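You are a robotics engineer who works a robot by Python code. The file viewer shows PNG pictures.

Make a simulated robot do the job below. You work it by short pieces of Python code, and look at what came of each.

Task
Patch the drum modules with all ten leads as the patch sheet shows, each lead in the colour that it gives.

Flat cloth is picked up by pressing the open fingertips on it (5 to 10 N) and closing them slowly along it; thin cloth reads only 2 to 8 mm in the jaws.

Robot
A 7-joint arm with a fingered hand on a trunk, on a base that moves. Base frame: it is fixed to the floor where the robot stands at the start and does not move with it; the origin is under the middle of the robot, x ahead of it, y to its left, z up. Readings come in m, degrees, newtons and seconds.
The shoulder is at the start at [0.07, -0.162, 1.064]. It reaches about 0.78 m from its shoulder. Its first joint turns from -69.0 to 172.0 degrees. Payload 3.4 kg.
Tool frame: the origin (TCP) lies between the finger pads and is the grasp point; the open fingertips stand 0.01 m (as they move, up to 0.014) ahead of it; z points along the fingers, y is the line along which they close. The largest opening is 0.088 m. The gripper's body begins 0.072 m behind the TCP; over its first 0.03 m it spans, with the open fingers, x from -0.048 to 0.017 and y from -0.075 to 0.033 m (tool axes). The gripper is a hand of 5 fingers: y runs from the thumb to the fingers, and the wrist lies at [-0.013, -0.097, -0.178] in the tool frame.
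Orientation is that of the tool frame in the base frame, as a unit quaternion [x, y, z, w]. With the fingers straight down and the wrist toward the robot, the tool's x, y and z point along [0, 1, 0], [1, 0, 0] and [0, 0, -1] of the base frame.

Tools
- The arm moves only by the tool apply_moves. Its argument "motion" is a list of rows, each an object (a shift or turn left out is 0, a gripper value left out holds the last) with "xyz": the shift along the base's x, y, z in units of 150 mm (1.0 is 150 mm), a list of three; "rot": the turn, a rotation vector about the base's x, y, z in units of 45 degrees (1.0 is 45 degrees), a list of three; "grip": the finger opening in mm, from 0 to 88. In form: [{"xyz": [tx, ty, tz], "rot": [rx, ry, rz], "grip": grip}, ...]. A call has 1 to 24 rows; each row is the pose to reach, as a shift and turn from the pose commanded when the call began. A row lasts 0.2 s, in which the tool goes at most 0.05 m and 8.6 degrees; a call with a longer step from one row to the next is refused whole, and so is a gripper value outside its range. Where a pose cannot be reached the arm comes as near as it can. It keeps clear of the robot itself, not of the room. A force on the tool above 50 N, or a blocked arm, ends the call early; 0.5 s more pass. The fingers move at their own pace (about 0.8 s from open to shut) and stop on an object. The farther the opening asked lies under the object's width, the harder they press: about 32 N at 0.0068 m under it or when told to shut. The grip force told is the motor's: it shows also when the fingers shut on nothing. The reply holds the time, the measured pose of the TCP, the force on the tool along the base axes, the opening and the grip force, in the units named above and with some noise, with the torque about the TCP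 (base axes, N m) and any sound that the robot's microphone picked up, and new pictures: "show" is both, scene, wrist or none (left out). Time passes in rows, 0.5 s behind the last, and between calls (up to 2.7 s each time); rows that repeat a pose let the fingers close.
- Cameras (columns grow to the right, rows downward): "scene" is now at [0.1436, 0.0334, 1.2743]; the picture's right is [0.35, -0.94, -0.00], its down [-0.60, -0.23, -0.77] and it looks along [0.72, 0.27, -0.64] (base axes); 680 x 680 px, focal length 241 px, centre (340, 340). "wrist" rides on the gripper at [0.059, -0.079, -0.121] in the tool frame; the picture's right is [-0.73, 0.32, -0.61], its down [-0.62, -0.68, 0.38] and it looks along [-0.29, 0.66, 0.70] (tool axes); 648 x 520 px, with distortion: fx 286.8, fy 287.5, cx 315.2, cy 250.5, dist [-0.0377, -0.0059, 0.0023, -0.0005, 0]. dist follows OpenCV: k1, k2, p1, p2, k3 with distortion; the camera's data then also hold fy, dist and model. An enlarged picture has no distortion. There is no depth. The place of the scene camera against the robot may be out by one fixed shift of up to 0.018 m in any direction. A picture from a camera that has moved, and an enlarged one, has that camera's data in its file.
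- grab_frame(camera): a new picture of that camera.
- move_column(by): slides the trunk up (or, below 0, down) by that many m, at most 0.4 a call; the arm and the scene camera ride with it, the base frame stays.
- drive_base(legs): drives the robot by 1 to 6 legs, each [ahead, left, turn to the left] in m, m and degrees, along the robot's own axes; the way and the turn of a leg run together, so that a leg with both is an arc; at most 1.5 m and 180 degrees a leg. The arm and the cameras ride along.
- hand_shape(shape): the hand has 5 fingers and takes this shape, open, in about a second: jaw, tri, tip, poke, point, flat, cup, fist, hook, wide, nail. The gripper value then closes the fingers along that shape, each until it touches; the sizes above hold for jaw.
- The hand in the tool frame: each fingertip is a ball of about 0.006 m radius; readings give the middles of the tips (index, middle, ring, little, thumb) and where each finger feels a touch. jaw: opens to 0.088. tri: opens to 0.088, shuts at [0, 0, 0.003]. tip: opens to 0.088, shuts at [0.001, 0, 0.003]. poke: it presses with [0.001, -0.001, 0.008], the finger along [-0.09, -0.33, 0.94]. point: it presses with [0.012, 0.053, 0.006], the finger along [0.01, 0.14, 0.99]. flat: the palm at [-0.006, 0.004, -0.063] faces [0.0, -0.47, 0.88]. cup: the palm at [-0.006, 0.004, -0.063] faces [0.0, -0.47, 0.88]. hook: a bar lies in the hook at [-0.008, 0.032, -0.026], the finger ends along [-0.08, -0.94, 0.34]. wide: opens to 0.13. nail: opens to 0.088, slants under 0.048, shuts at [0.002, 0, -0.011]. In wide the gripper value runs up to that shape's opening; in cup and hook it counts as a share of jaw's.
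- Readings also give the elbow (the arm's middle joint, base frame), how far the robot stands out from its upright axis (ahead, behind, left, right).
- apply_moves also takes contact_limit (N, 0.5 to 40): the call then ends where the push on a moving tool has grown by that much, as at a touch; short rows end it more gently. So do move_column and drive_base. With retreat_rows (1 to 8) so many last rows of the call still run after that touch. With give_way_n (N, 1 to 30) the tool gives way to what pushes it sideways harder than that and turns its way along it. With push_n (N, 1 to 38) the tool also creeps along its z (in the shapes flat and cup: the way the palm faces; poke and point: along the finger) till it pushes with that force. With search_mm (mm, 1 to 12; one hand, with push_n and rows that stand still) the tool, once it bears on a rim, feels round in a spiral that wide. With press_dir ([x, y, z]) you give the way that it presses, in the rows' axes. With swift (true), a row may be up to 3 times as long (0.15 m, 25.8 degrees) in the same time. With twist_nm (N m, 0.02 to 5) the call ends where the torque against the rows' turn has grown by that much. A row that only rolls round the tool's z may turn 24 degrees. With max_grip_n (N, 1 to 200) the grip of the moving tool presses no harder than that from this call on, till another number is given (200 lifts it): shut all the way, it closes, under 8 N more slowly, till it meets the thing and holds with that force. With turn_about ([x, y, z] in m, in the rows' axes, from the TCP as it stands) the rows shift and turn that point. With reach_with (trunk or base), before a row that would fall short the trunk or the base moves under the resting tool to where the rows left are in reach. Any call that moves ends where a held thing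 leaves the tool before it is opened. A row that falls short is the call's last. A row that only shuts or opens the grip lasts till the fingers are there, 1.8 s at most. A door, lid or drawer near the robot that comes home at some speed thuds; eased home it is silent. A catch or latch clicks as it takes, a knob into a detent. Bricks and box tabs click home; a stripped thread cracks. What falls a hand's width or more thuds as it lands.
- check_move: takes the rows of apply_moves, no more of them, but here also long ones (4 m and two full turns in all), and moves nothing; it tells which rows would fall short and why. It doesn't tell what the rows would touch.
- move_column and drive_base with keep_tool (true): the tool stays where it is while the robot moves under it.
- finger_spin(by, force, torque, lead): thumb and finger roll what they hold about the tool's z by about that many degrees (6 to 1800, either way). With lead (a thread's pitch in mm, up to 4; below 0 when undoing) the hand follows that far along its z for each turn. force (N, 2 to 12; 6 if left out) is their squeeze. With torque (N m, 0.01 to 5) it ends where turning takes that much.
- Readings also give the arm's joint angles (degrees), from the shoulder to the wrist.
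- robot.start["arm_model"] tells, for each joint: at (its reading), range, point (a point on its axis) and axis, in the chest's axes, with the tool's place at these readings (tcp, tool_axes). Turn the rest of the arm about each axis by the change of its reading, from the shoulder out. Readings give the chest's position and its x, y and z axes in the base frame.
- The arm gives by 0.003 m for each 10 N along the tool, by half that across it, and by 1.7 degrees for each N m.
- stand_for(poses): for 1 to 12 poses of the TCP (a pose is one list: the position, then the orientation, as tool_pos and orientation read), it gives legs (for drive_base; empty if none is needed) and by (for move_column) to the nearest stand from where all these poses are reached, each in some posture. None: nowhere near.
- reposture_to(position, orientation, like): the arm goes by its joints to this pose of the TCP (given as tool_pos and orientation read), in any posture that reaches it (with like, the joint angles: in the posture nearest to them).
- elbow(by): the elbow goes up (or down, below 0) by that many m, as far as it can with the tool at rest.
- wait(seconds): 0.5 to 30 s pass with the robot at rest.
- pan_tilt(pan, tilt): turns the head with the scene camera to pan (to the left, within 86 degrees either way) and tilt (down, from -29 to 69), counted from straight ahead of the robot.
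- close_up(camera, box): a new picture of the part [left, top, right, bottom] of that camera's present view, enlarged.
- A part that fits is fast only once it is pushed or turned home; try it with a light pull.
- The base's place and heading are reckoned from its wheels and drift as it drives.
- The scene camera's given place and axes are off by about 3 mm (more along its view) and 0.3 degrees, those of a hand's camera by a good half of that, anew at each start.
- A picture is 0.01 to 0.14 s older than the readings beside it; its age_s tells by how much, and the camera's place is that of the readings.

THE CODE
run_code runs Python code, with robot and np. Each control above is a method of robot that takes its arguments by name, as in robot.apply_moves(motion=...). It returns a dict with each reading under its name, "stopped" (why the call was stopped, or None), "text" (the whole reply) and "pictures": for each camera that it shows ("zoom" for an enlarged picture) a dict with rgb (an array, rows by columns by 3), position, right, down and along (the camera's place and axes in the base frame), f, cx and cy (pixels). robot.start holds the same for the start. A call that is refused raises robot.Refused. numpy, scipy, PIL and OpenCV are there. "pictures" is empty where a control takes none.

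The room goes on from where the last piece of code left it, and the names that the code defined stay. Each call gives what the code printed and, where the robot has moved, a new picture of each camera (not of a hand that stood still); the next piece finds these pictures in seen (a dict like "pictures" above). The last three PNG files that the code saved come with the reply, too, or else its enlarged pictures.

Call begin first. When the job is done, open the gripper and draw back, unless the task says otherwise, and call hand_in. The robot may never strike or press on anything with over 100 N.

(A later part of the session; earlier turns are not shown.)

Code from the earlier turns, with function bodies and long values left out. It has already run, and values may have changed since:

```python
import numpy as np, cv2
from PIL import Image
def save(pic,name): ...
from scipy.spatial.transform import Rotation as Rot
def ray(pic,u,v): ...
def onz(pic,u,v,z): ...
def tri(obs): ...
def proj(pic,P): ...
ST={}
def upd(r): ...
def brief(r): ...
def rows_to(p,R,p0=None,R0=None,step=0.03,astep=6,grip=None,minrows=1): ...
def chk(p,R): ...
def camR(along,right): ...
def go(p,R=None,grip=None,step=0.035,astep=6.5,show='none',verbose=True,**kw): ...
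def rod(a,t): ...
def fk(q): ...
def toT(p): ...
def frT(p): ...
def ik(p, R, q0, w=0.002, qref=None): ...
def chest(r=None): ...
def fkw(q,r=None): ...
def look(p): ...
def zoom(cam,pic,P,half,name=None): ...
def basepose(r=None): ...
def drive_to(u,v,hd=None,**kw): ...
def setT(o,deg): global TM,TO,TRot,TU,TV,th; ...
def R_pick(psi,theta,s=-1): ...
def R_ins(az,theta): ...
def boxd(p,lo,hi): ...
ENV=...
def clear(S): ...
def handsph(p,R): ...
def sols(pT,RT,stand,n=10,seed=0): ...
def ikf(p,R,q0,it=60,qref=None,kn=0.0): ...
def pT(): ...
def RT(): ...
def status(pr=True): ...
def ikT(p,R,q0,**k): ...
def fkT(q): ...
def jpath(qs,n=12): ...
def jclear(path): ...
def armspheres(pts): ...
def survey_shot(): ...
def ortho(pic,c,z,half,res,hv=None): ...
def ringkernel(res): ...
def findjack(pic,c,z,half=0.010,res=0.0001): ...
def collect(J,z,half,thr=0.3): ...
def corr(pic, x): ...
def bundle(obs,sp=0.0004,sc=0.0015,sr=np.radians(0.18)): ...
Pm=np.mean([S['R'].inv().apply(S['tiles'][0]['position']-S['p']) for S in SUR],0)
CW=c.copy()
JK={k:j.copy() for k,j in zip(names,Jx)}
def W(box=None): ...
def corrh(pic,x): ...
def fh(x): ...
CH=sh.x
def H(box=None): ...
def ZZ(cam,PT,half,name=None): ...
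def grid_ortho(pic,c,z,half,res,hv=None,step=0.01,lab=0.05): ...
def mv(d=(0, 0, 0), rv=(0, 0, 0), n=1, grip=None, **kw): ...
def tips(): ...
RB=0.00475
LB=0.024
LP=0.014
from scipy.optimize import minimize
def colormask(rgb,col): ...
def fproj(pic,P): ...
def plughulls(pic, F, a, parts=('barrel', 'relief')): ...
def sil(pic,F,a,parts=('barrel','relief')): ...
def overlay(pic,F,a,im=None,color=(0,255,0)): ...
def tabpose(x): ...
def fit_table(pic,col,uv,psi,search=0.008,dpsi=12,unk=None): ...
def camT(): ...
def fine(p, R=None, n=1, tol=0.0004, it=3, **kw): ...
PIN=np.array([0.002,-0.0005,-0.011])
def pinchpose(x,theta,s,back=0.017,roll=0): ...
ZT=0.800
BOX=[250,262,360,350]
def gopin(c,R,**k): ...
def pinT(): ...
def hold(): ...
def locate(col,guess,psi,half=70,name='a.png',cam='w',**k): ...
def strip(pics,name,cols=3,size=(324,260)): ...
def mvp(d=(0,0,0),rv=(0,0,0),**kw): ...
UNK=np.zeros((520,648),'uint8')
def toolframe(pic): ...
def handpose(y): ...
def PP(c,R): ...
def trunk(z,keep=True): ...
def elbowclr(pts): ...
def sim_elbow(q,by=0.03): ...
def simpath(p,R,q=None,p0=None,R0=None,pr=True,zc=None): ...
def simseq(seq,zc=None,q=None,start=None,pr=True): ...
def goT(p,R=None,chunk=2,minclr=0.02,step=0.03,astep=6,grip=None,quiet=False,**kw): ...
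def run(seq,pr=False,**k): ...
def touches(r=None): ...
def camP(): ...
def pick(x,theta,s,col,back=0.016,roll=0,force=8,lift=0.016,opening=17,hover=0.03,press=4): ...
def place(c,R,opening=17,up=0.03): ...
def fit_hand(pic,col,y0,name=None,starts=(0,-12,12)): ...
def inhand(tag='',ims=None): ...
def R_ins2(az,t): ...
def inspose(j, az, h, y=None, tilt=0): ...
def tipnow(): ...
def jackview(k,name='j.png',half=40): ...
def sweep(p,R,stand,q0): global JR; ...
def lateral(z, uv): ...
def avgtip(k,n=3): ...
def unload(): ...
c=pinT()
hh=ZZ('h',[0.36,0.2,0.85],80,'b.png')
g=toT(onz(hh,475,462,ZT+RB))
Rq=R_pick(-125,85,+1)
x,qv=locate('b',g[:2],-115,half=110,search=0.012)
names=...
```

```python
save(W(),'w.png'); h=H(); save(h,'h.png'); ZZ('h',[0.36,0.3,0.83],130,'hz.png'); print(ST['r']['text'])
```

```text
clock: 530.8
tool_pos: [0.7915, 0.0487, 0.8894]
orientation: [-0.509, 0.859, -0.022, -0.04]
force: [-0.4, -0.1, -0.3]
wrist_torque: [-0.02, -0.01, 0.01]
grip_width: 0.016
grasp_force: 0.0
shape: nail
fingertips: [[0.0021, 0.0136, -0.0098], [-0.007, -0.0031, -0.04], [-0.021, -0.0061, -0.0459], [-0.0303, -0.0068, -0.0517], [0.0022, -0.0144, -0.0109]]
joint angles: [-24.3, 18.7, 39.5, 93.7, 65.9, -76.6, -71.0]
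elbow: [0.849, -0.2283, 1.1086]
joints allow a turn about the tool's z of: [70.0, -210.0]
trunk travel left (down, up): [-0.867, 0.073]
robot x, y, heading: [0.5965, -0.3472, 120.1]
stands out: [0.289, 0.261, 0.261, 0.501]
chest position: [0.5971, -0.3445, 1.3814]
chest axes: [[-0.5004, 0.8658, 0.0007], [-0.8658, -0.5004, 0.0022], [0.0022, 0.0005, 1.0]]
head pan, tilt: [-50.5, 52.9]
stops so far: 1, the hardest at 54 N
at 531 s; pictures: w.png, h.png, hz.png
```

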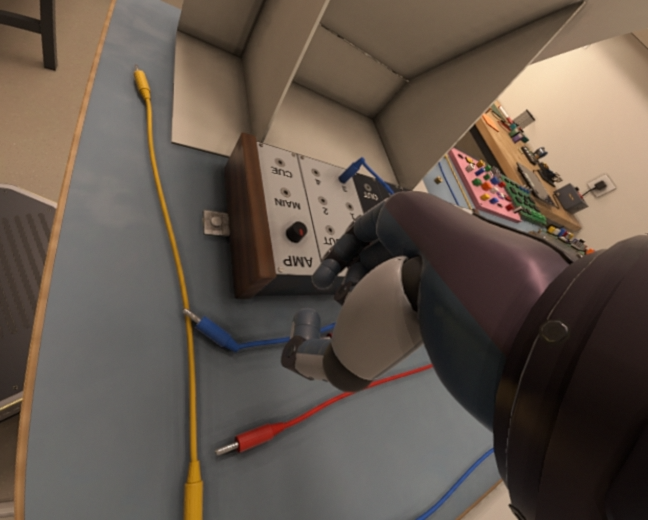

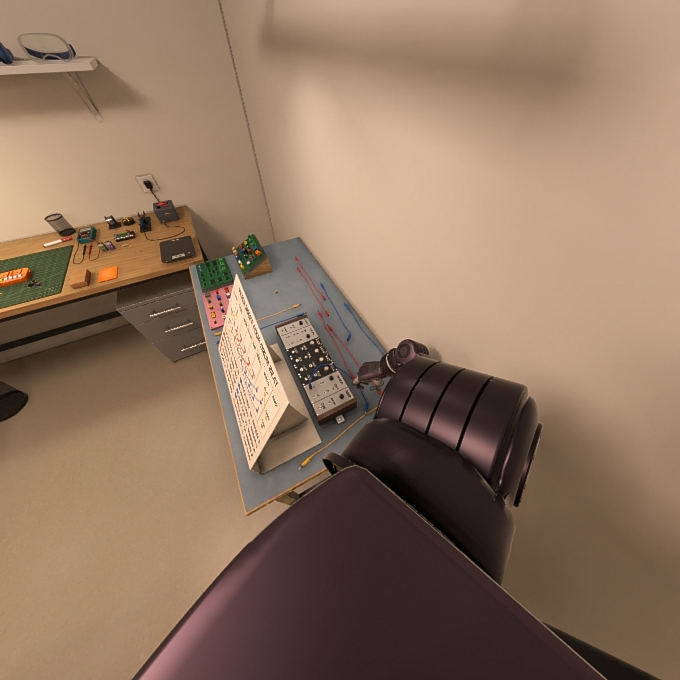

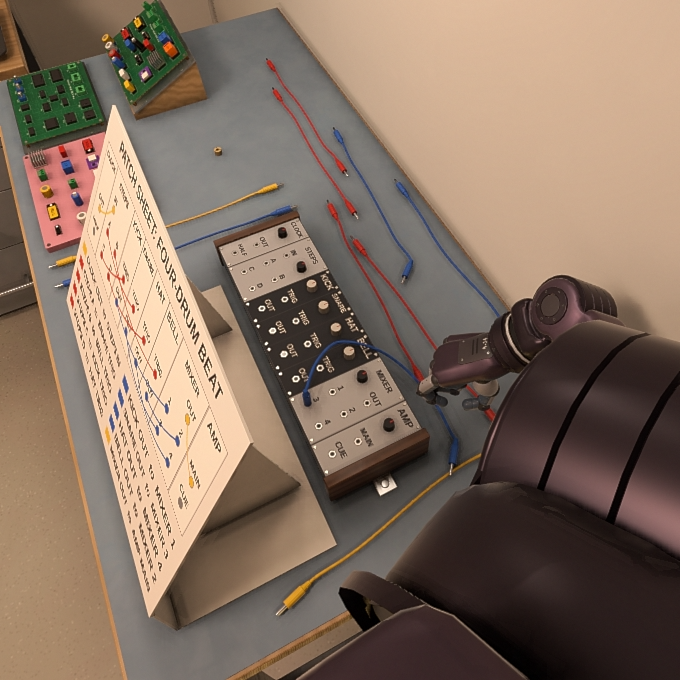

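```python
print(x)
x,qv=locate('b',x[:2],x[2],half=60)
w=W(); im=grid_ortho(w,[0.43,0.11],ZT+0.002,0.09,0.0003); Image.fromarray(im).save('o.png')
for back in (0.012,0.016):
  for roll in (-10,0,10):
    for dps in (0,15):
        p,R=pinchpose([x[0],x[1],x[2]],85,1,back=back,roll=roll)
        c=p+R.apply(PIN); R2=Rot.from_euler('z',dps,degrees=True)*R; p2=c-R2.apply(PIN)
        S=handsph(p2,R2); d=boxd(S[:,:3],[0.26,0.128,0.8],[0.402,0.545,0.846])-S[:,3]
        print(back,roll,dps,d.min().round(4),d.argmin())
```

```text
[   0.4128    0.0897 -129.974 ]
plug [   0.4128    0.0896 -130.0252] fit 0.94
0.012 -10 0 0.0053 9
0.012 -10 15 0.0039 9
0.012 0 0 0.0029 3
0.012 0 15 0.0003 17
0.012 10 0 -0.0043 3
0.012 10 15 -0.0064 17
0.016 -10 0 0.0028 2
0.016 -10 15 0.0029 9
0.016 0 0 0.0007 3
0.016 0 15 0.0013 9
0.016 10 0 -0.0071 3
0.016 10 15 -0.0061 17
at 531 s; pictures: a.png, o.png
```

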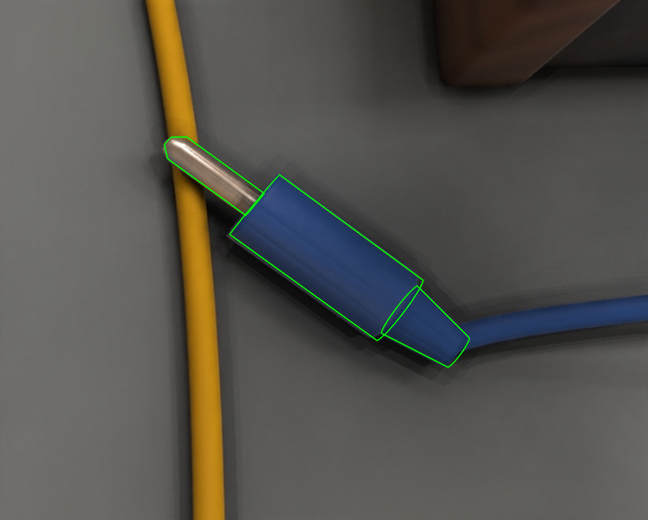

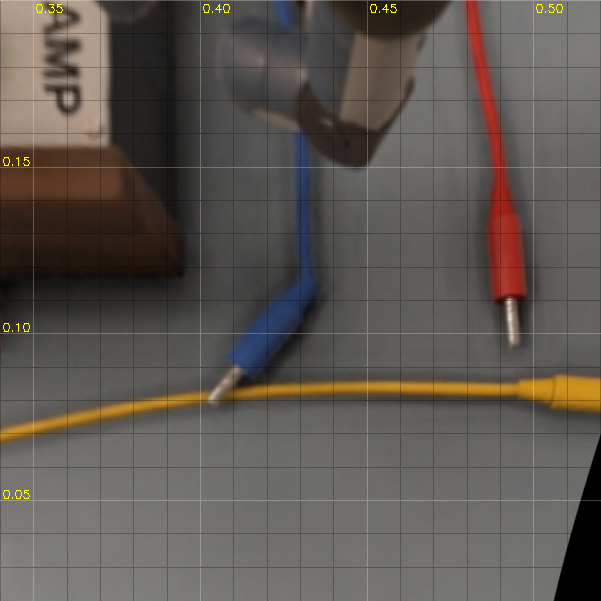

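```python
ENV['case']=([0.26,0.118,0.8],[0.397,0.545,0.846])
mv([0,0,0.02],n=2)
r=upd(robot.hand_shape(shape='point')); print(r['fingertips'],r['grip_width'])
FT=np.array(r['fingertips'][0])
R=R_pick(-120,88,1)
tgt=np.array([0.405,0.101,0.8075])
p=tgt-R.apply(FT); print(p, simseq([(p+[0,0,0.06],R),(p,R),(p+[0.028,0,0],R)]))
save(W(),'w.png')
```

```text
[[0.0114, 0.0564, -0.0013], [-0.0083, -0.0072, -0.0425], [-0.0194, -0.0087, -0.0471], [-0.0321, -0.0091, -0.0499], [0.0161, 0.0273, -0.0208]] 0.0
[0.46  0.083 0.866] [-28.  17.  43.  88.  69. -76. -87.] err 0.0 arm {'wall': 0.017} hand {'wall': 0.017}
[0.46  0.083 0.806] [ -19.   14.   47.   72.   63.  -76. -101.] err 0.0 arm {'wall': 0.017} hand {'wall': 0.017, 'table': -0.002}
[0.488 0.083 0.806] [ -17.   17.   51.   66.   62.  -78. -105.] err 0.0 arm {'wall': -0.011} hand {'wall': -0.011, 'table': -0.002}
[0.4595 0.0826 0.8058] False
at 533 s; pictures: scene, wrist, w.png
```

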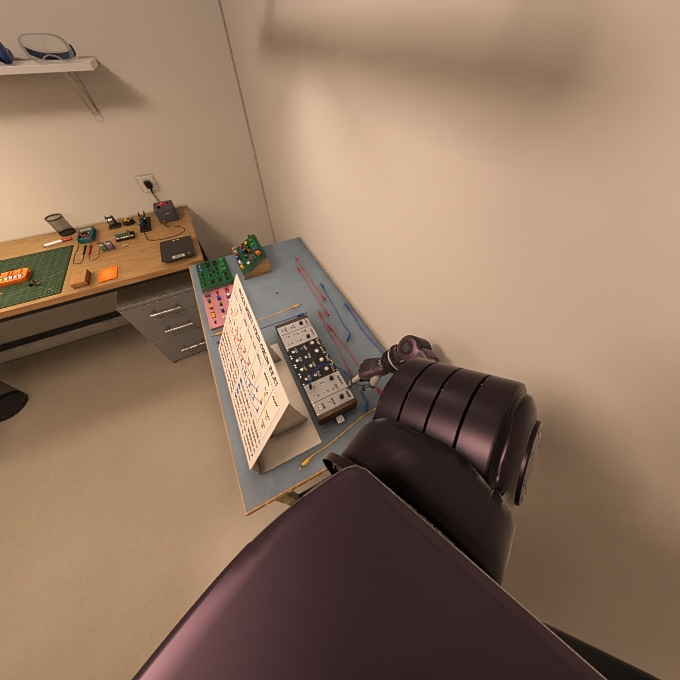

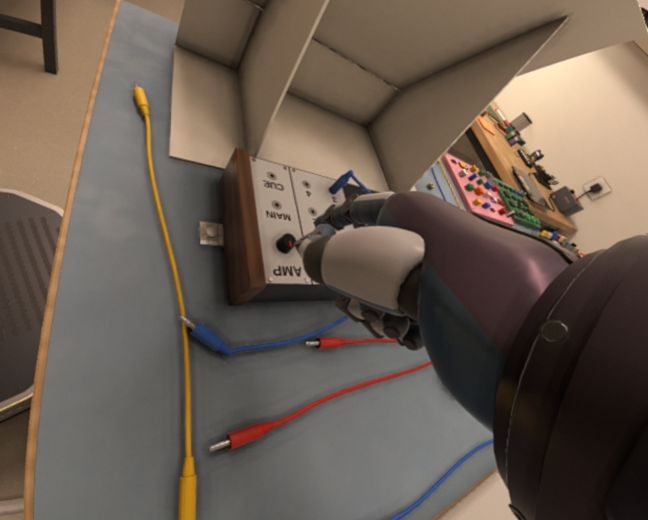

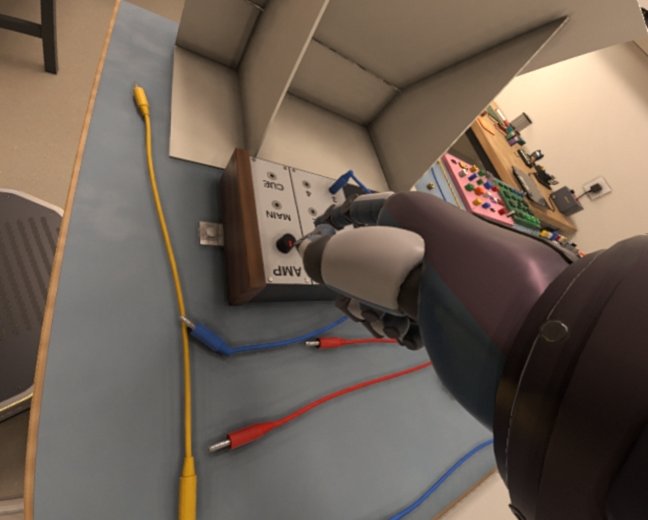

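```python
for ps in (-120,-135,-150):
  for ro in (0,10,16):
    R=R_pick(ps,88,1)*Rot.from_euler('x',ro,degrees=True)
    p=tgt-R.apply(FT); print(ps,ro,'finger',R.apply([0.01,0.14,0.99]).round(2),'wrist',(p+R.apply([-0.013,-0.097,-0.178])).round(3), simseq([(p+[0,0,0.06],R),(p,R),(p+[0.028,0,0],R)],pr=False),ST['qsim'].round())
```

```text
[0.46  0.083 0.866] [-28.  17.  43.  88.  69. -76. -87.] err 0.0 arm {'wall': 0.017} hand {'wall': 0.017}
[0.46  0.083 0.806] [ -19.   14.   47.   72.   63.  -76. -101.] err 0.0 arm {'wall': 0.017} hand {'wall': 0.017, 'table': -0.002}
[0.488 0.083 0.806] [ -17.   17.   51.   66.   62.  -78. -105.] err 0.0 arm {'wall': -0.011} hand {'wall': -0.011, 'table': -0.002}
-120 0 finger [-0.14  0.03 -0.99] wrist [0.553 0.051 0.983] False [ -17.   17.   51.   66.   62.  -78. -105.]
[0.487 0.083 0.816] [-17.  14.  49.  77.  50. -79. -94.] err 0.0 arm {'wall': 0.017} hand {'wall': 0.017, 'table': 0.006}
-120 10 finger [ 0.01 -0.06 -1.  ] wrist [0.525 0.068 1.007] False [-17.  14.  49.  77.  50. -79. -94.]
-120 16 finger [ 0.1  -0.11 -0.99] wrist [0.506 0.079 1.019] True [-19.  15.  43.  81.  46. -78. -86.]
[0.481 0.069 0.806] [-15.   6.  63.  74.  55. -78. -98.] err 0.0 arm {'wall': 0.007} hand {'wall': 0.007, 'table': -0.002}
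-135 0 finger [-0.13  0.07 -0.99] wrist [0.535 0.014 0.983] False [-15.   6.  63.  74.  55. -78. -98.]
-135 10 finger [-0.01 -0.06 -1.  ] wrist [0.512 0.038 1.007] True [-16.   6.  57.  83.  44. -78. -86.]
-135 16 finger [ 0.07 -0.13 -0.99] wrist [0.497 0.054 1.019] True [-29.  18.  35.  86.  52. -65. -64.]
-150 0 finger [-0.11  0.1  -0.99] wrist [ 0.508 -0.017  0.983] True [-30.   7.  45.  82.  68. -54. -77.]
-150 10 finger [-0.02 -0.05 -1.  ] wrist [0.492 0.012 1.007] True [-30.  10.  41.  89.  53. -58. -60.]
-150 16 finger [ 0.03 -0.14 -0.99] wrist [0.482 0.031 1.019] True [-30.  12.  38.  91.  45. -62. -51.]
at 533 s; pictures: none, as the robot has not moved
```

```python
R=R_pick(-135,88,1)*Rot.from_euler('x',9,degrees=True)
p=tgt-R.apply(FT)
run([(p+[0,0,0.075],R)])
fine(p+[0,0,0.06],R)
r=mv([0,0,-0.045],n=6,contact_limit=3); print(r['stopped'],r['force'])
pics=[W([150,200,400,400])]
if not r['stopped']:
    fine(p+[0,0,0.012],R,contact_limit=3)
    r=mv([0,0,-0.012],n=5,contact_limit=1.5); print(r['stopped'],r['force'],touches())
    pc,Rc=camT(); print(pc+Rc.apply(FT))
    pics.append(W([150,200,400,400]))
strip(pics,'s.png',cols=2,size=(480,385))
```

```text
TCP [0.4519 0.0692 0.8906] elbow [ 0.4513 -0.2187  1.1225] J [-34.  13.  41. 106.  56. -73. -60.] 
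   arm {'wall': 0.057, 'table': 0.237, 'case': 0.231, 'sheet': 0.234, 'lamp': 0.262} hand {'wall': 0.056, 'table': 0.081, 'case': 0.065, 'sheet': 0.201, 'lamp': 0.564}
None [0.5, -0.4, -0.3]
None [0.0, 0.8, 1.2] none
[0.4043 0.1011 0.8088]
at 543 s; pictures: scene, wrist, s.png
```

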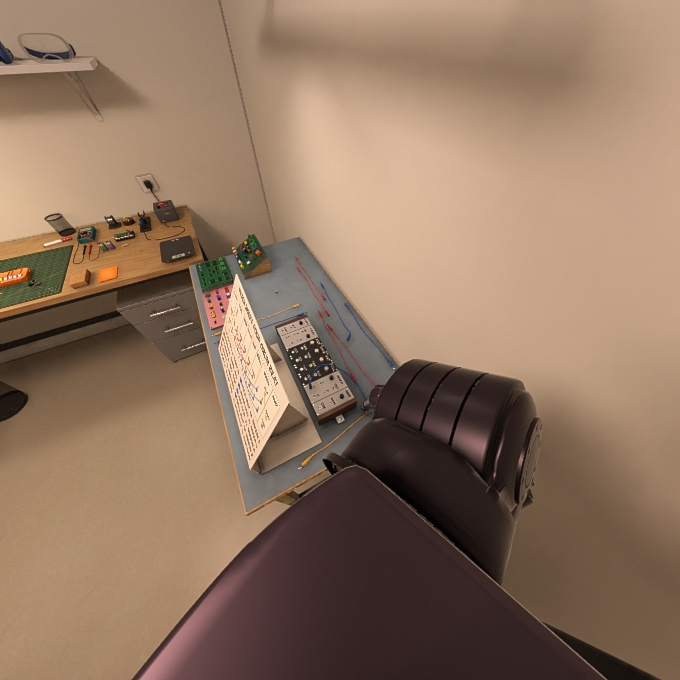

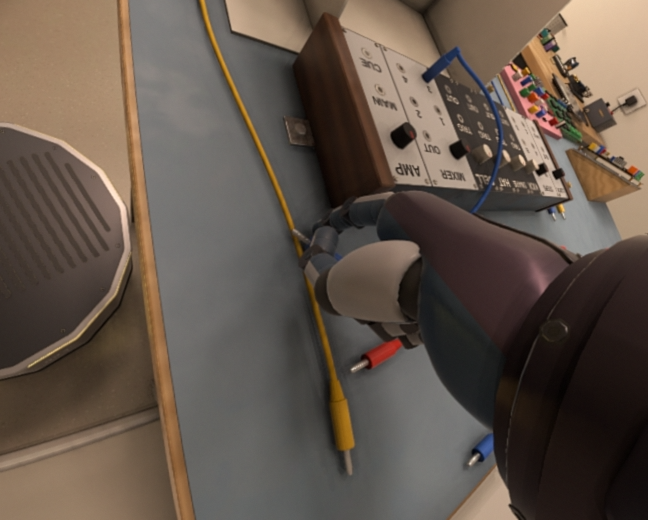

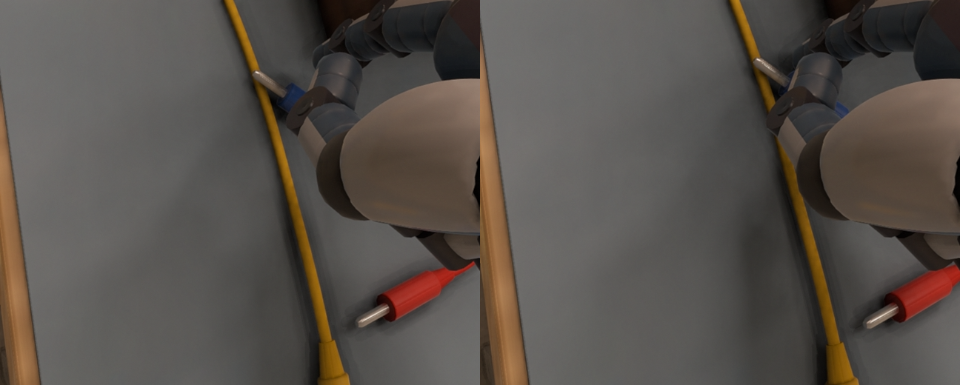

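```python
r=mv([0.026,0.002,0],n=8,contact_limit=4); print(r['stopped'],r['force']); status()
r=mv([-0.005,0,0.0],n=1); r=mv([0,0,0.075],n=5)
r=upd(robot.hand_shape(shape='nail')); r=mv(grip=17,max_grip_n=5)
run([PP([0.44,0.105,0.875],R_pick(-105,85,1))])
w=W(); im=grid_ortho(w,[0.43,0.11],ZT+0.003,0.09,0.0003); Image.fromarray(im).save('o.png')
```

```text
None [-0.8, 0.0, 0.2]
TCP [0.48   0.0692 0.8159] elbow [ 0.4647 -0.1893  1.1202] J [-31.  18.  36.  84.  62. -60. -72.] 
   arm {'wall': 0.028, 'table': 0.162, 'case': 0.187, 'sheet': 0.229, 'lamp': 0.261} hand {'wall': 0.028, 'table': 0.006, 'case': 0.053, 'sheet': 0.229, 'lamp': 0.639}
TCP [0.4389 0.1055 0.8652] elbow [ 0.4918 -0.1347  1.1274] J [-24.  28.  30.  83.  75. -78. -90.] 
   arm {'wall': 0.029, 'table': 0.196, 'case': 0.198, 'sheet': 0.221, 'lamp': 0.261} hand {'wall': 0.03, 'table': 0.057, 'case': 0.029, 'sheet': 0.189, 'lamp': 0.604}
at 554 s; pictures: scene, wrist, o.png
```

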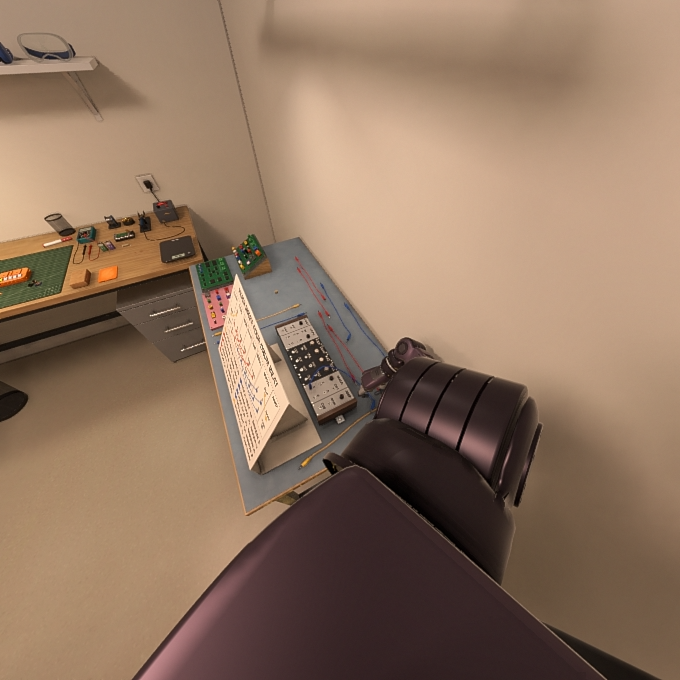

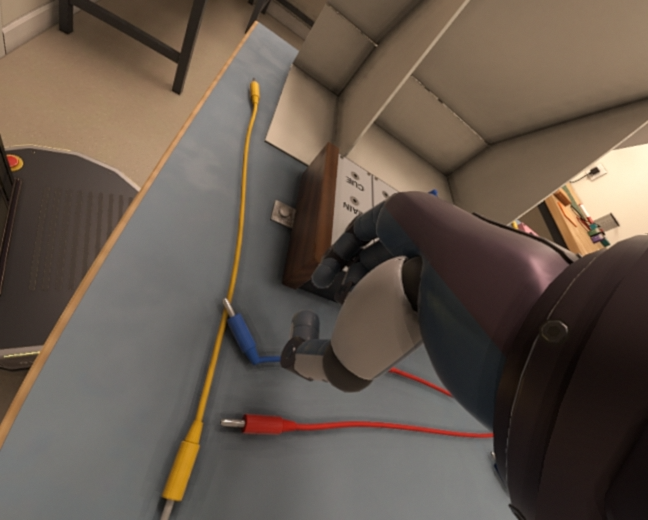

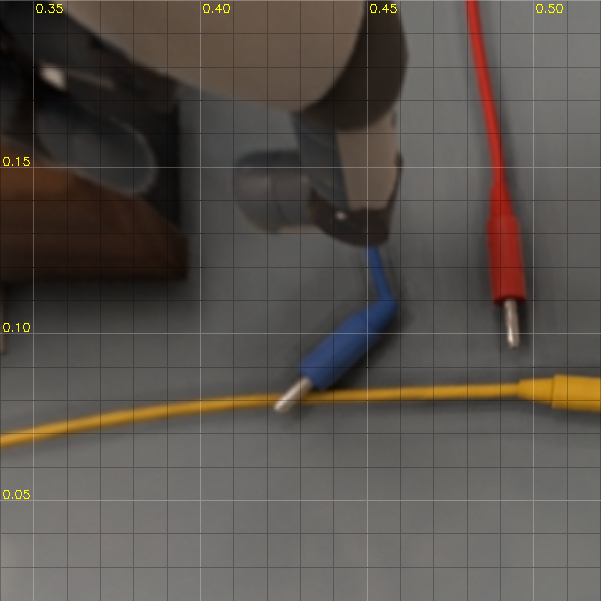

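```python
x,qv=locate('b',[0.433,0.086],-137,half=60)
a=np.array([np.cos(np.radians(x[2])),np.sin(np.radians(x[2]))]); c=x[:2]-0.017*a
ps=-112; a2=np.array([np.cos(np.radians(ps)),np.sin(np.radians(ps))]); x2=np.r_[c+0.017*a2,ps]; print(x2)
y=pick(x2,85,1,'b',back=0.017,opening=21,force=9)
```

```text
plug [   0.4336    0.0865 -137.3495] fit 0.92
[   0.4398    0.0823 -112.    ]
TCP [0.4478 0.0986 0.8226] elbow [ 0.4911 -0.1358  1.1291] J [-25.  29.  25.  74.  80. -67. -92.] 
   arm {'wall': 0.025, 'table': 0.155, 'case': 0.171, 'sheet': 0.221, 'lamp': 0.262} hand {'wall': 0.022, 'table': 0.015, 'case': 0.019, 'sheet': 0.198, 'lamp': 0.646}
down: err mm [-0.5 -0.9 -0.2] F [1.0, -0.3, 3.1] touch: [[0.0044, 0.0137, -0.0049], -, -, -, [-0.0006, -0.0134, -0.0045]]
grip 0.0056 5.6 [0.0032, 0.0058, -0.0113] [0.0021, -0.0131, -0.013] ['touch: [[0.004, 0.0044, -0.008], -, -, -, [0.0001, -0.0085, -0.0106]]']
grip 0.0034 9.2 [0.003, 0.0051, -0.0102] [0.0008, -0.0107, -0.0115] ['touch: [[0.0036, 0.0018, -0.0094], -, -, -, [0.0006, -0.0084, -0.0117]]']
in hand [-86.9   0.2  13.6  -4.5  -1.4] None
at 564 s; pictures: scene, wrist, a.png, pick.png
```

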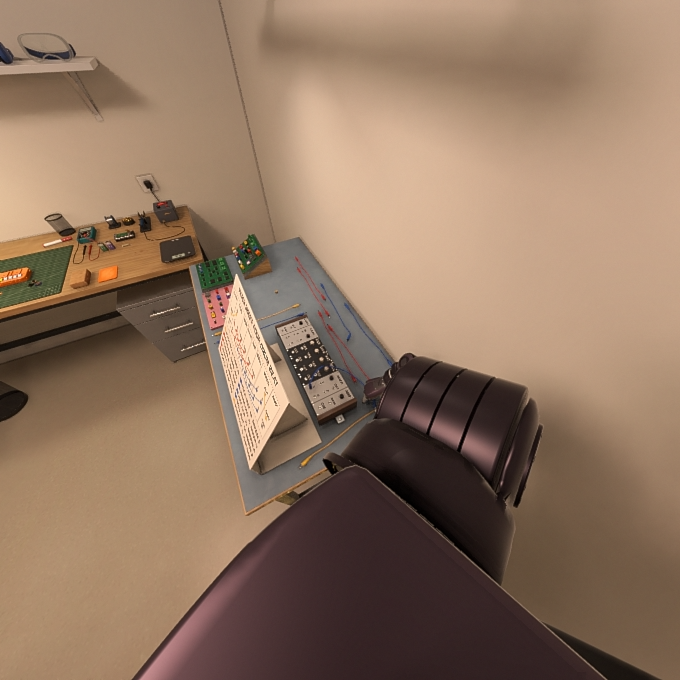

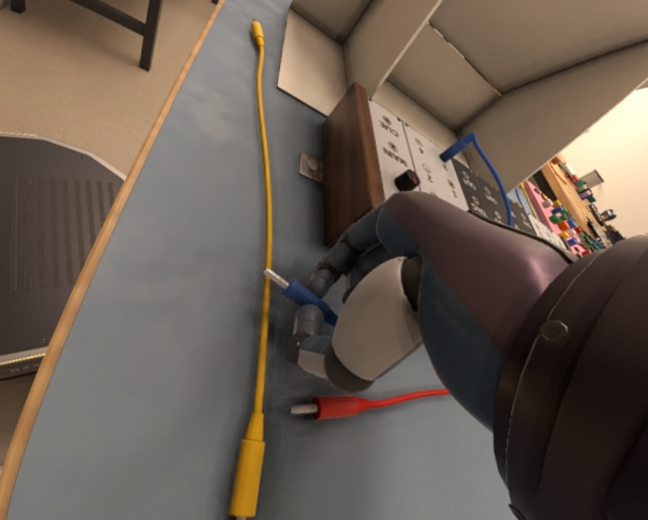

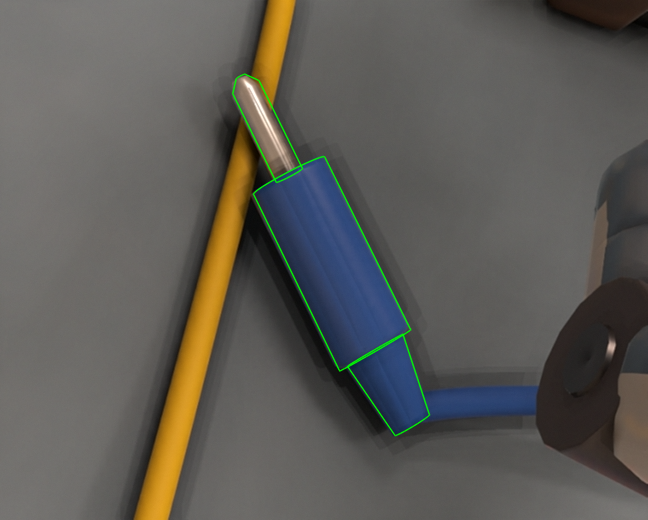

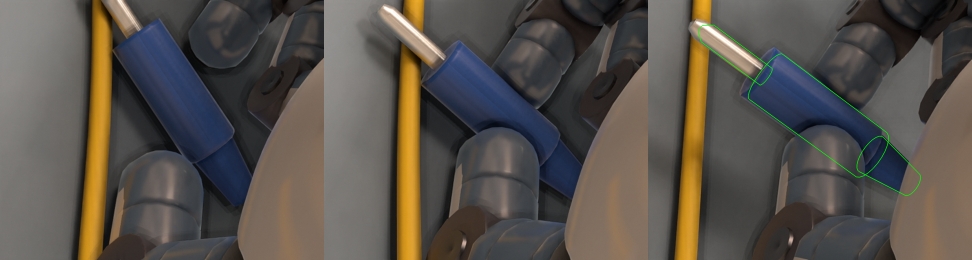

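```python
z=W(BOX); m=colormask(z['rgb'],'b')
vis=np.hstack([z['rgb'],np.dstack([m*255,UNK*120 if UNK.max()<=1 else UNK//2,m*0]).astype('uint8')]); Image.fromarray(vis).save('m.png')
T=[]
for i in range(4):
    r=mv(); T.append(np.r_[r['fingertips'][0],r['fingertips'][4]]); print(touches())
print(np.array(T)); print(LB,Pm,z['f'])
```

```text
touch: [[0.0027, 0.0022, -0.01], -, -, -, [0.0007, -0.008, -0.0116]]
touch: [[0.0032, 0.0023, -0.0098], -, -, -, [0.0008, -0.0082, -0.0109]]
touch: [[0.0027, 0.0019, -0.0103], -, -, -, [0.0008, -0.0074, -0.0115]]
touch: [[0.0027, 0.0017, -0.0103], -, -, -, [0.0009, -0.0082, -0.0106]]
[[ 0.003   0.0051 -0.0102  0.0008 -0.0107 -0.0115]
 [ 0.003   0.0051 -0.0102  0.0008 -0.0107 -0.0115]
 [ 0.003   0.0051 -0.0102  0.0008 -0.0107 -0.0115]
 [ 0.003   0.0051 -0.0102  0.0008 -0.0107 -0.0115]]
0.024 [ 0.0595 -0.0795 -0.1206] 1682.7
at 565 s; pictures: scene, wrist, m.png
```

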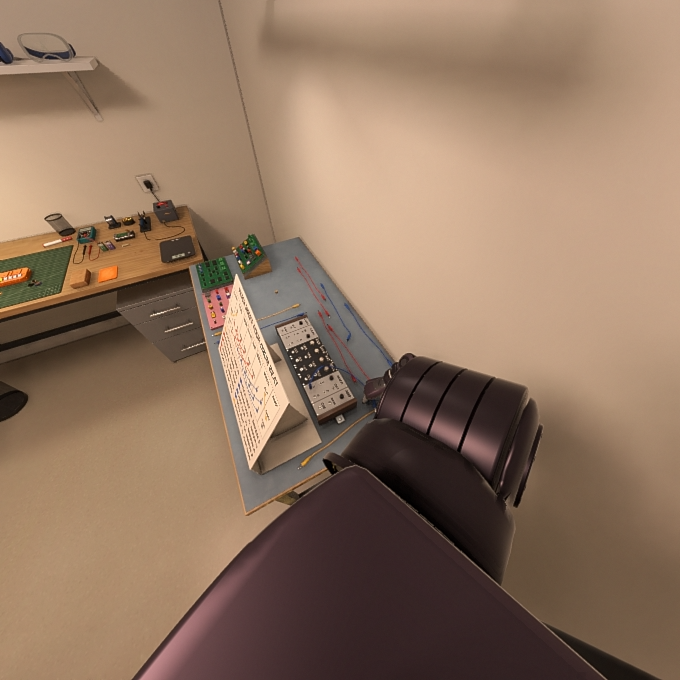

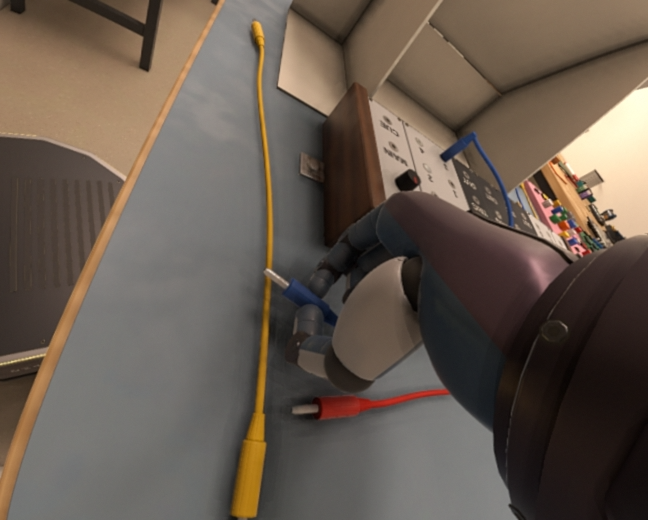

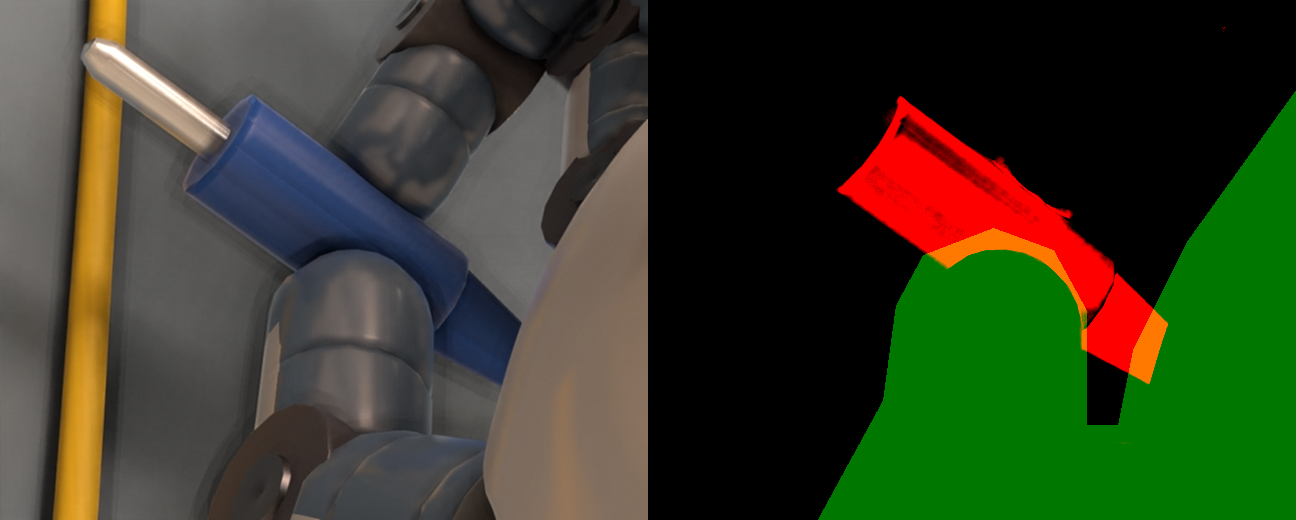

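```python
def fit_hand(pic,col,y0,name=None,starts=(0,-12,12),unk=None):
    m=colormask(pic['rgb'],col); m=cv2.morphologyEx(m,cv2.MORPH_CLOSE,cv2.getStructuringElement(cv2.MORPH_ELLIPSE,(21,21)))
    U_=UNK if unk is None else unk
    w=np.where((U_>0)&(m<0.7),0,m*2-1).astype('float32'); pt,Rt=toolframe(pic)
    Ti,Tt=np.array(ST['r']['fingertips'][0]),np.array(ST['r']['fingertips'][4]); L=(Ti-Tt)/np.linalg.norm(Ti-Tt); M_=(Ti+Tt)/2
    S=np.array([4,3,0.001,0.0007,0.0007])
    def sc(y):
        F,a=handpose(y); Fw,aw=pt+Rt.apply(F),Rt.apply(a)
        s=-float(cv2.sumElems(w*sil(pic,Fw,aw))[0])/255
        c=F+a*((M_-F)@a)-M_
        return s+150*((np.degrees(a@L)/2.5)**2+((c@L)/0.0004)**2+(np.linalg.norm(c)/0.004)**2)
    best=None
    for dt in starts:
        x0=np.array(y0,float)+[dt,0,0,0,0]; x0[4]=M_[1]-PIN[1]
        for rep in range(2):
            o=minimize(lambda y:sc(x0+y*S),np.zeros(5),method='Nelder-Mead',options=dict(initial_simplex=np.vstack([np.zeros(5),1.5*np.eye(5)]),xatol=0.04,fatol=2,maxfev=400)); x0=x0+o.x*S
        if best is None or o.fun<best[0]: best=(o.fun,x0)
    y=best[1]; F,a=handpose(y); im=overlay(pic,pt+Rt.apply(F),Rt.apply(a))
    c=F+a*((M_-F)@a)-M_; ST['off']=c; ST['back']=(F-M_)@a
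    if name: Image.fromarray(im).save(name)
    return y,im
y,im=fit_hand(z,'b',ST['y'],name='f.png'); print(y,ST['off'],ST['back']); ST['y']=y
```

```text
[-96.2627  -5.4756   0.0137  -0.0027  -0.0026] [ 0.0003 -0.0003  0.0025] 0.013838894659492063
at 565 s; pictures: f.png
```

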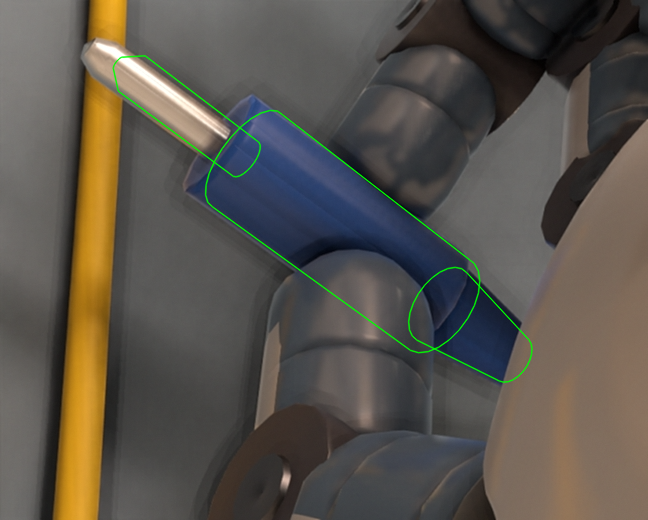

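```python
from scipy.ndimage import map_coordinates
def contour_pts(pic,F,a):
    # sample points and tangents (3D) of the visible edges of a plug
    o=np.array(pic['position']); vw=o-F; vp=vw-a*(vw@a); n=vp/np.linalg.norm(vp); b=np.cross(a,n); P=[];T=[]
    def line(s0,r0,s1,r1,k):
        for sg in (1,-1):
            for t in np.linspace(0.05,0.95,k):
                r_=r0+(r1-r0)*t; P.append(F+a*(s0+(s1-s0)*t)+sg*b*r_+n*r_*r_/np.linalg.norm(vp)); T.append(a*(s1-s0)+sg*b*(r1-r0))
    def arc(s,r_,t0,t1,k):
        for t in np.radians(np.linspace(t0,t1,k)): P.append(F+a*s+r_*(np.cos(t)*n+np.sin(t)*b)); T.append(-np.sin(t)*n+np.cos(t)*b)
    line(0,RB,-LB,RB,22); line(0.0015,0.00175,LP-0.0018,0.00175,14); line(LP-0.0015,0.00175,LP,0.0006,2)
    arc(0,RB,-75,75,14); arc(-LB,RB,-75,75,12)
    if vw@a>0: arc(0,RB,105,150,4); arc(0,RB,-150,-105,4)
    for t in (-0.0004,0,0.0004): P.append(F+a*LP+b*t); T.append(b)
    P=np.array(P);T=np.array(T); T/=np.linalg.norm(T,axis=1)[:,None]
    p=fproj(pic,P); t=fproj(pic,P+T*1e-4)-p; t/=np.linalg.norm(t,axis=1)[:,None]+1e-9
    return p,np.c_[-t[:,1],t[:,0]]
def grads(pic,sig):
    I=np.log(pic['rgb'].astype('float32')+12); I=cv2.GaussianBlur(I,(0,0),sig)
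    return cv2.Sobel(I,-1,1,0,scale=sig/8),cv2.Sobel(I,-1,0,1,scale=sig/8)
def edgescore(pic,G,F,a,unk=None):
    p,n=contour_pts(pic,F,a); mx=p[:,0].astype('float32')[None];my=p[:,1].astype('float32')[None]
    gx=cv2.remap(G[0],mx,my,cv2.INTER_LINEAR)[0]; gy=cv2.remap(G[1],mx,my,cv2.INTER_LINEAR)[0]
    g=np.linalg.norm(gx*n[:,:1]+gy*n[:,1:],axis=1); s=np.log1p(g/0.06)
    if unk is not None: s=np.where(cv2.remap(unk.astype('float32'),mx,my,cv2.INTER_NEAREST)[0]>0,0.7,s)
    return s.sum()
def fit_hand(pic,col,y0,name=None,starts=(0,-12,12),unk=None):
    m=colormask(pic['rgb'],col); m=cv2.morphologyEx(m,cv2.MORPH_CLOSE,cv2.getStructuringElement(cv2.MORPH_ELLIPSE,(21,21)))
    U_=UNK if unk is None else unk; U_=((U_>0)&(m<0.7))
    w=np.where(U_,0,m*2-1).astype('float32'); pt,Rt=toolframe(pic)
    Ti,Tt=np.array(ST['r']['fingertips'][0]),np.array(ST['r']['fingertips'][4]); L=(Ti-Tt)/np.linalg.norm(Ti-Tt); M_=(Ti+Tt)/2
    S=np.array([4,3,0.001,0.0007,0.0007])
    def pri(F,a):
        c=F+a*((M_-F)@a)-M_; return (np.degrees(a@L)/7)**2+((c@L)/0.0005)**2+(np.linalg.norm(c)/0.005)**2
    def sc(y):
        F,a=handpose(y); return -float(cv2.sumElems(w*sil(pic,pt+Rt.apply(F),Rt.apply(a)))[0])/255+150*(pri(F,a)+(y[1]/3)**2)
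    def nm(f,x0,k,fat): 
        o=minimize(lambda y:f(x0+y*S),np.zeros(5),method='Nelder-Mead',options=dict(initial_simplex=np.vstack([np.zeros(5),k*np.eye(5)]),xatol=0.04,fatol=fat,maxfev=400)); return o.fun,x0+o.x*S
    c=[]
    for dt in starts:
        x0=np.array(y0,float)+[dt,0,0,0,0]; x0[4]=M_[1]-PIN[1]; c.append(nm(sc,x0,1.5,2))
    y1=min(c,key=lambda o:o[0])[1]; GG=[grads(pic,s) for s in (4,1.8)]; c=[]
    for ds in (0,0.001,0.002):
        y=y1+[0,0,ds,0,0]
        for G,k in zip(GG+GG[1:],(0.6,0.3,0.4)):
            def se(y):
                F,a=handpose(y); return -edgescore(pic,G,pt+Rt.apply(F),Rt.apply(a),U_)+1.0*pri(F,a)
            f,y=nm(se,y,k,0.05)
        c.append((f,y))
    ST['cands']=c
    f,y=min(c,key=lambda o:o[0]); F,a=handpose(y); im=overlay(pic,pt+Rt.apply(F),Rt.apply(a))
    ST['off']=F+a*((M_-F)@a)-M_; ST['back']=(F-M_)@a; ST['q']=-f
    if name: Image.fromarray(im).save(name)
    return y,im
import time; t0=time.time()
y,im=fit_hand(z,'b',[-85,0,0.016,0,0],name='f.png'); print(y,ST['off'],ST['back'],time.time()-t0); ST['y']=y
for f,yy in ST['cands']: print(round(f,1),(yy*[1,1,1000,1000,1000]).round(2))
```

```text
[-89.1506  -1.8603   0.0158  -0.0028  -0.0025] [-0.     -0.0002  0.0027] 0.015871227009243608 4.152113199234009
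-153.4 [-89.05  -1.84  15.68  -2.97  -2.39]
-153.4 [-89.18  -1.91  15.78  -2.78  -2.53]
-153.4 [-89.15  -1.86  15.77  -2.81  -2.51]
at 565 s; pictures: f.png
```

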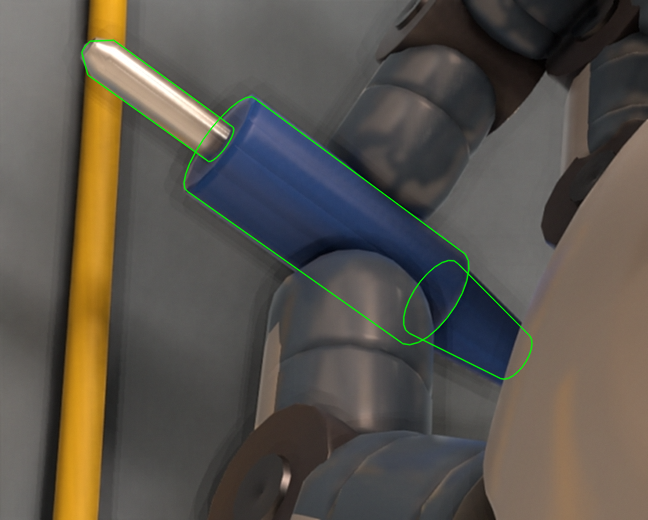

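```python
pt,Rt=toolframe(z); im=z['rgb'].copy()
for k in (0,4):
    c=pt+Rt.apply(ST['r']['fingertips'][k]); uv=fproj(z,c[None])[0]; d=(c-z['position'])@z['along']
    cv2.circle(im,(int(uv[0]),int(uv[1])),int(z['f']*0.006/d),(0,255,0),1); cv2.circle(im,(int(uv[0]),int(uv[1])),2,(0,255,0),1)
Image.fromarray(im).save('f.png'); print(CW,Pm,CH)
```

```text
[-0.0001 -0.0008  0.0005 -0.002   0.0007  0.0004] [ 0.0595 -0.0795 -0.1206] [ 0.0042 -0.0025 -0.0011 -0.0037 -0.0029 -0.0011]
at 565 s; pictures: f.png
```

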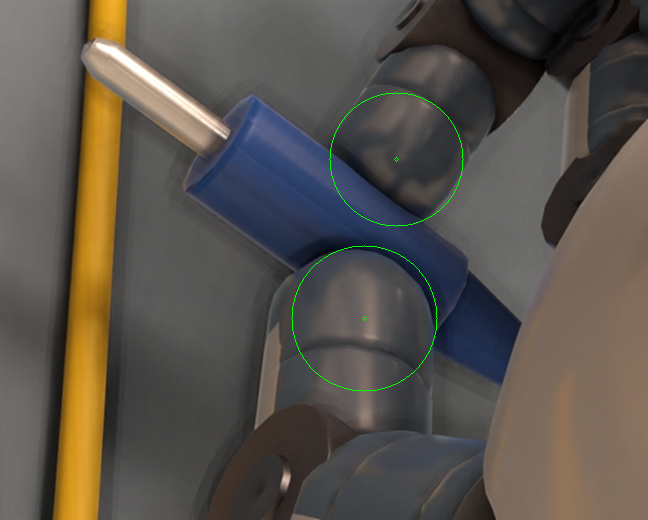

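```python
Rr=R_pick(-100,89,1)
run([PP([0.443,0.122,0.824],Rr)],step=0.012,astep=4)
r=mv([0,0,-0.018],n=8,contact_limit=1.5); print(r['stopped'],camP())
r=mv(grip=17,n=2,max_grip_n=5); r=mv([0,0,0.025],n=3)
x,qv=locate('b',[0.441,0.106],-100,half=60)
```

```text
TCP [0.443  0.1248 0.8129] elbow [ 0.4522 -0.0972  1.1064] J [ -13.   24.   33.   65.   66.  -79. -108.] 
   arm {'wall': 0.031, 'table': 0.146, 'case': 0.158, 'sheet': 0.193, 'lamp': 0.261} hand {'wall': 0.029, 'table': 0.005, 'case': 0.01, 'sheet': 0.192, 'lamp': 0.654}
None [0.4428 0.1242 0.8078]
plug [   0.4427    0.1085 -103.769 ] fit 0.21
at 573 s; pictures: scene, wrist, a.png
```

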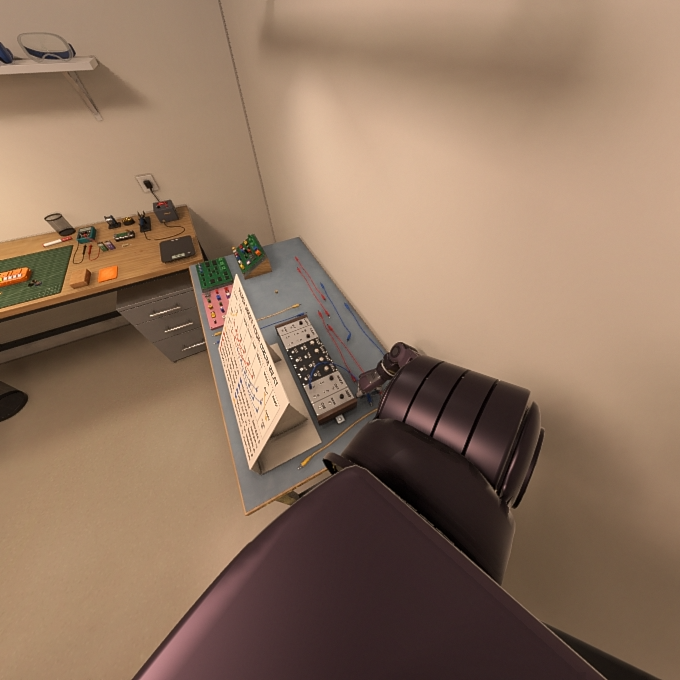

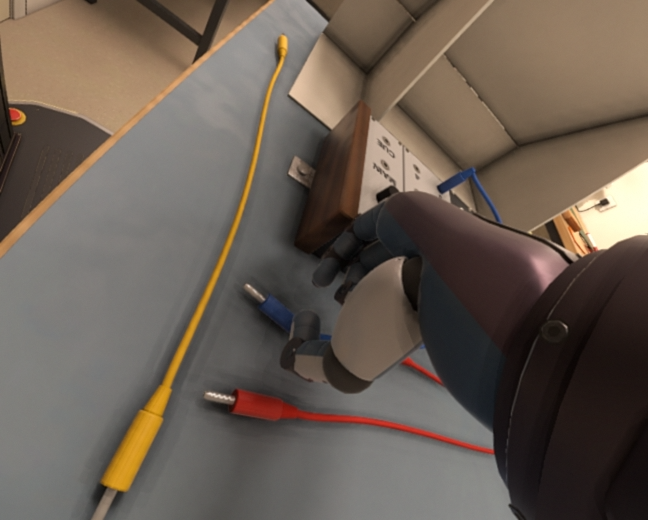

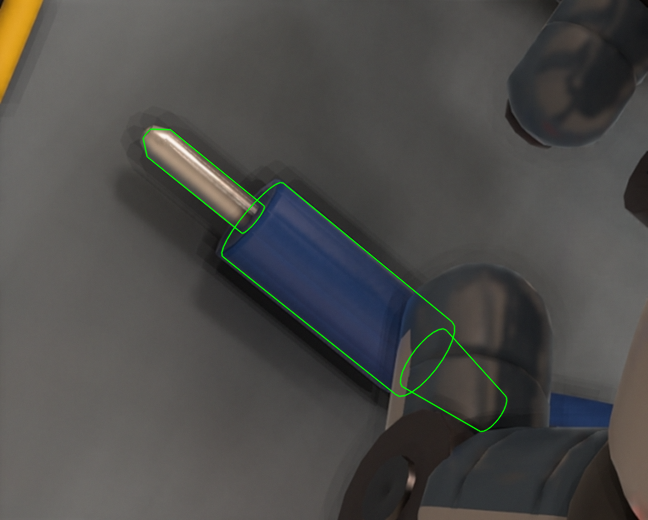

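```python
y=pick(x,75,1,'b',back=0.017,opening=15,force=8); print(ST['off'],ST['back'],ST['q'])
```

```text
[0.446 0.124 0.825] [ -9.  34.  19.  55.  78. -81. -96.] err 0.0 arm {'wall': 0.016} hand {'wall': 0.016, 'table': 0.014, 'case': 0.012}
Traceback (most recent call last):
  File "code108", line 1, in <module>
    y=pick(x,75,1,'b',back=0.017,opening=15,force=8); print(ST['off'],ST['back'],ST['q'])
  File "code66", line 10, in pick
    run([(pp+[0,0,hover],Rp)]); assert simseq([(pp-[0,0,0.004],Rp)],pr=False)
    ~~~^^^^^^^^^^^^^^^^^^^^^^^
  File "code64", line 56, in run
    if not simseq(seq,pr=pr): raise RuntimeError('path check failed')
                              ^^^^^^^^^^^^^^^^^^^^^^^^^^^^^^^^^^^^^^^
RuntimeError: path check failed
at 573 s; pictures: none, as the robot has not moved
```

```python
def skew(x,ps,back=0.017):
    a=np.array([np.cos(np.radians(x[2])),np.sin(np.radians(x[2]))]); c=np.array(x[:2])-back*a
    return np.r_[c+back*np.array([np.cos(np.radians(ps)),np.sin(np.radians(ps))]),ps]
for ps in (-104,-112,-120):
    pp,Rp=pinchpose(skew(x,ps),75,1,back=0.017); print(ps,simseq([(pp+[0,0,0.03],Rp),(pp,Rp)]))
```

```text
[0.446 0.124 0.825] [ -9.  34.  19.  56.  78. -81. -96.] err 0.0 arm {'wall': 0.016} hand {'wall': 0.016, 'table': 0.014, 'case': 0.012}
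[0.446 0.124 0.795] [  -2.   34.   16.   42.   76.  -78. -105.] err 0.0 arm {'wall': 0.016} hand {'wall': 0.016, 'table': -0.006, 'case': 0.014}
-104 False
[0.446 0.124 0.825] [-11.  31.  26.  59.  75. -80. -91.] err 0.0 arm {'wall': 0.012} hand {'wall': 0.012, 'table': 0.014, 'case': 0.012}
[0.446 0.124 0.795] [  -5.   30.   26.   46.   71.  -78. -100.] err 0.0 arm {'wall': 0.012} hand {'wall': 0.012, 'table': -0.006, 'case': 0.016}
-112 False
[0.446 0.124 0.825] [-12.  26.  34.  62.  70. -80. -86.] err 0.0 arm {'wall': 0.011} hand {'wall': 0.011, 'table': 0.014, 'case': 0.012}
[0.446 0.124 0.795] [ -7.  26.  35.  50.  67. -78. -94.] err 0.0 arm {'wall': 0.011} hand {'wall': 0.011, 'table': -0.006, 'case': 0.018}
-120 False
at 573 s; pictures: none, as the robot has not moved
```

```python
def armspheres(pts):
    S=[]
    for a,b,r0,r1 in ((pts[1],pts[3],.07,.068),(pts[3],pts[5],.068,.045)):
        for t in np.linspace(0,1,6): S.append([*(a+(b-a)*t),r0+(r1-r0)*t])
    S=np.array(S); S[-1,3]-=0.012; S[-2,3]-=0.007
    return S
y=pick(x,75,1,'b',back=0.017,opening=15,force=8); print(ST['off'],ST['back'],ST['q'])
```

```text
TCP [0.4459 0.1264 0.8237] elbow [ 0.4875 -0.0536  1.1315] J [ -9.  36.  17.  55.  80. -80. -97.] 
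   arm {'wall': 0.027, 'table': 0.161, 'case': 0.183, 'sheet': 0.197, 'lamp': 0.261} hand {'wall': 0.015, 'table': 0.016, 'case': 0.015, 'sheet': 0.198, 'lamp': 0.653}
down: err mm [-0.1  0.5 -1.4] F [0.4, -0.3, 4.0] touch: [-, -, -, -, [-0.0013, -0.0136, -0.0057]]
grip 0.0059 5.4 [0.0028, 0.0054, -0.0112] [0.0022, -0.0117, -0.0115] ['touch: [[0.0021, 0.0041, -0.0095], -, -, -, [0.0006, -0.0081, -0.0086]]']
grip 0.004 4.4 [0.0025, 0.0051, -0.0101] [0.0022, -0.0117, -0.0115] ['touch: [[0.0015, 0.0016, -0.0086], -, -, -, [0.0018, -0.0068, -0.0092]]']
in hand [-69.8  -1.8  18.3  -1.9  -2.6] None
[-0.0006  0.0002  0.0017] 0.01787847206464676 138.83903089768557
at 585 s; pictures: scene, wrist, pick.png
```

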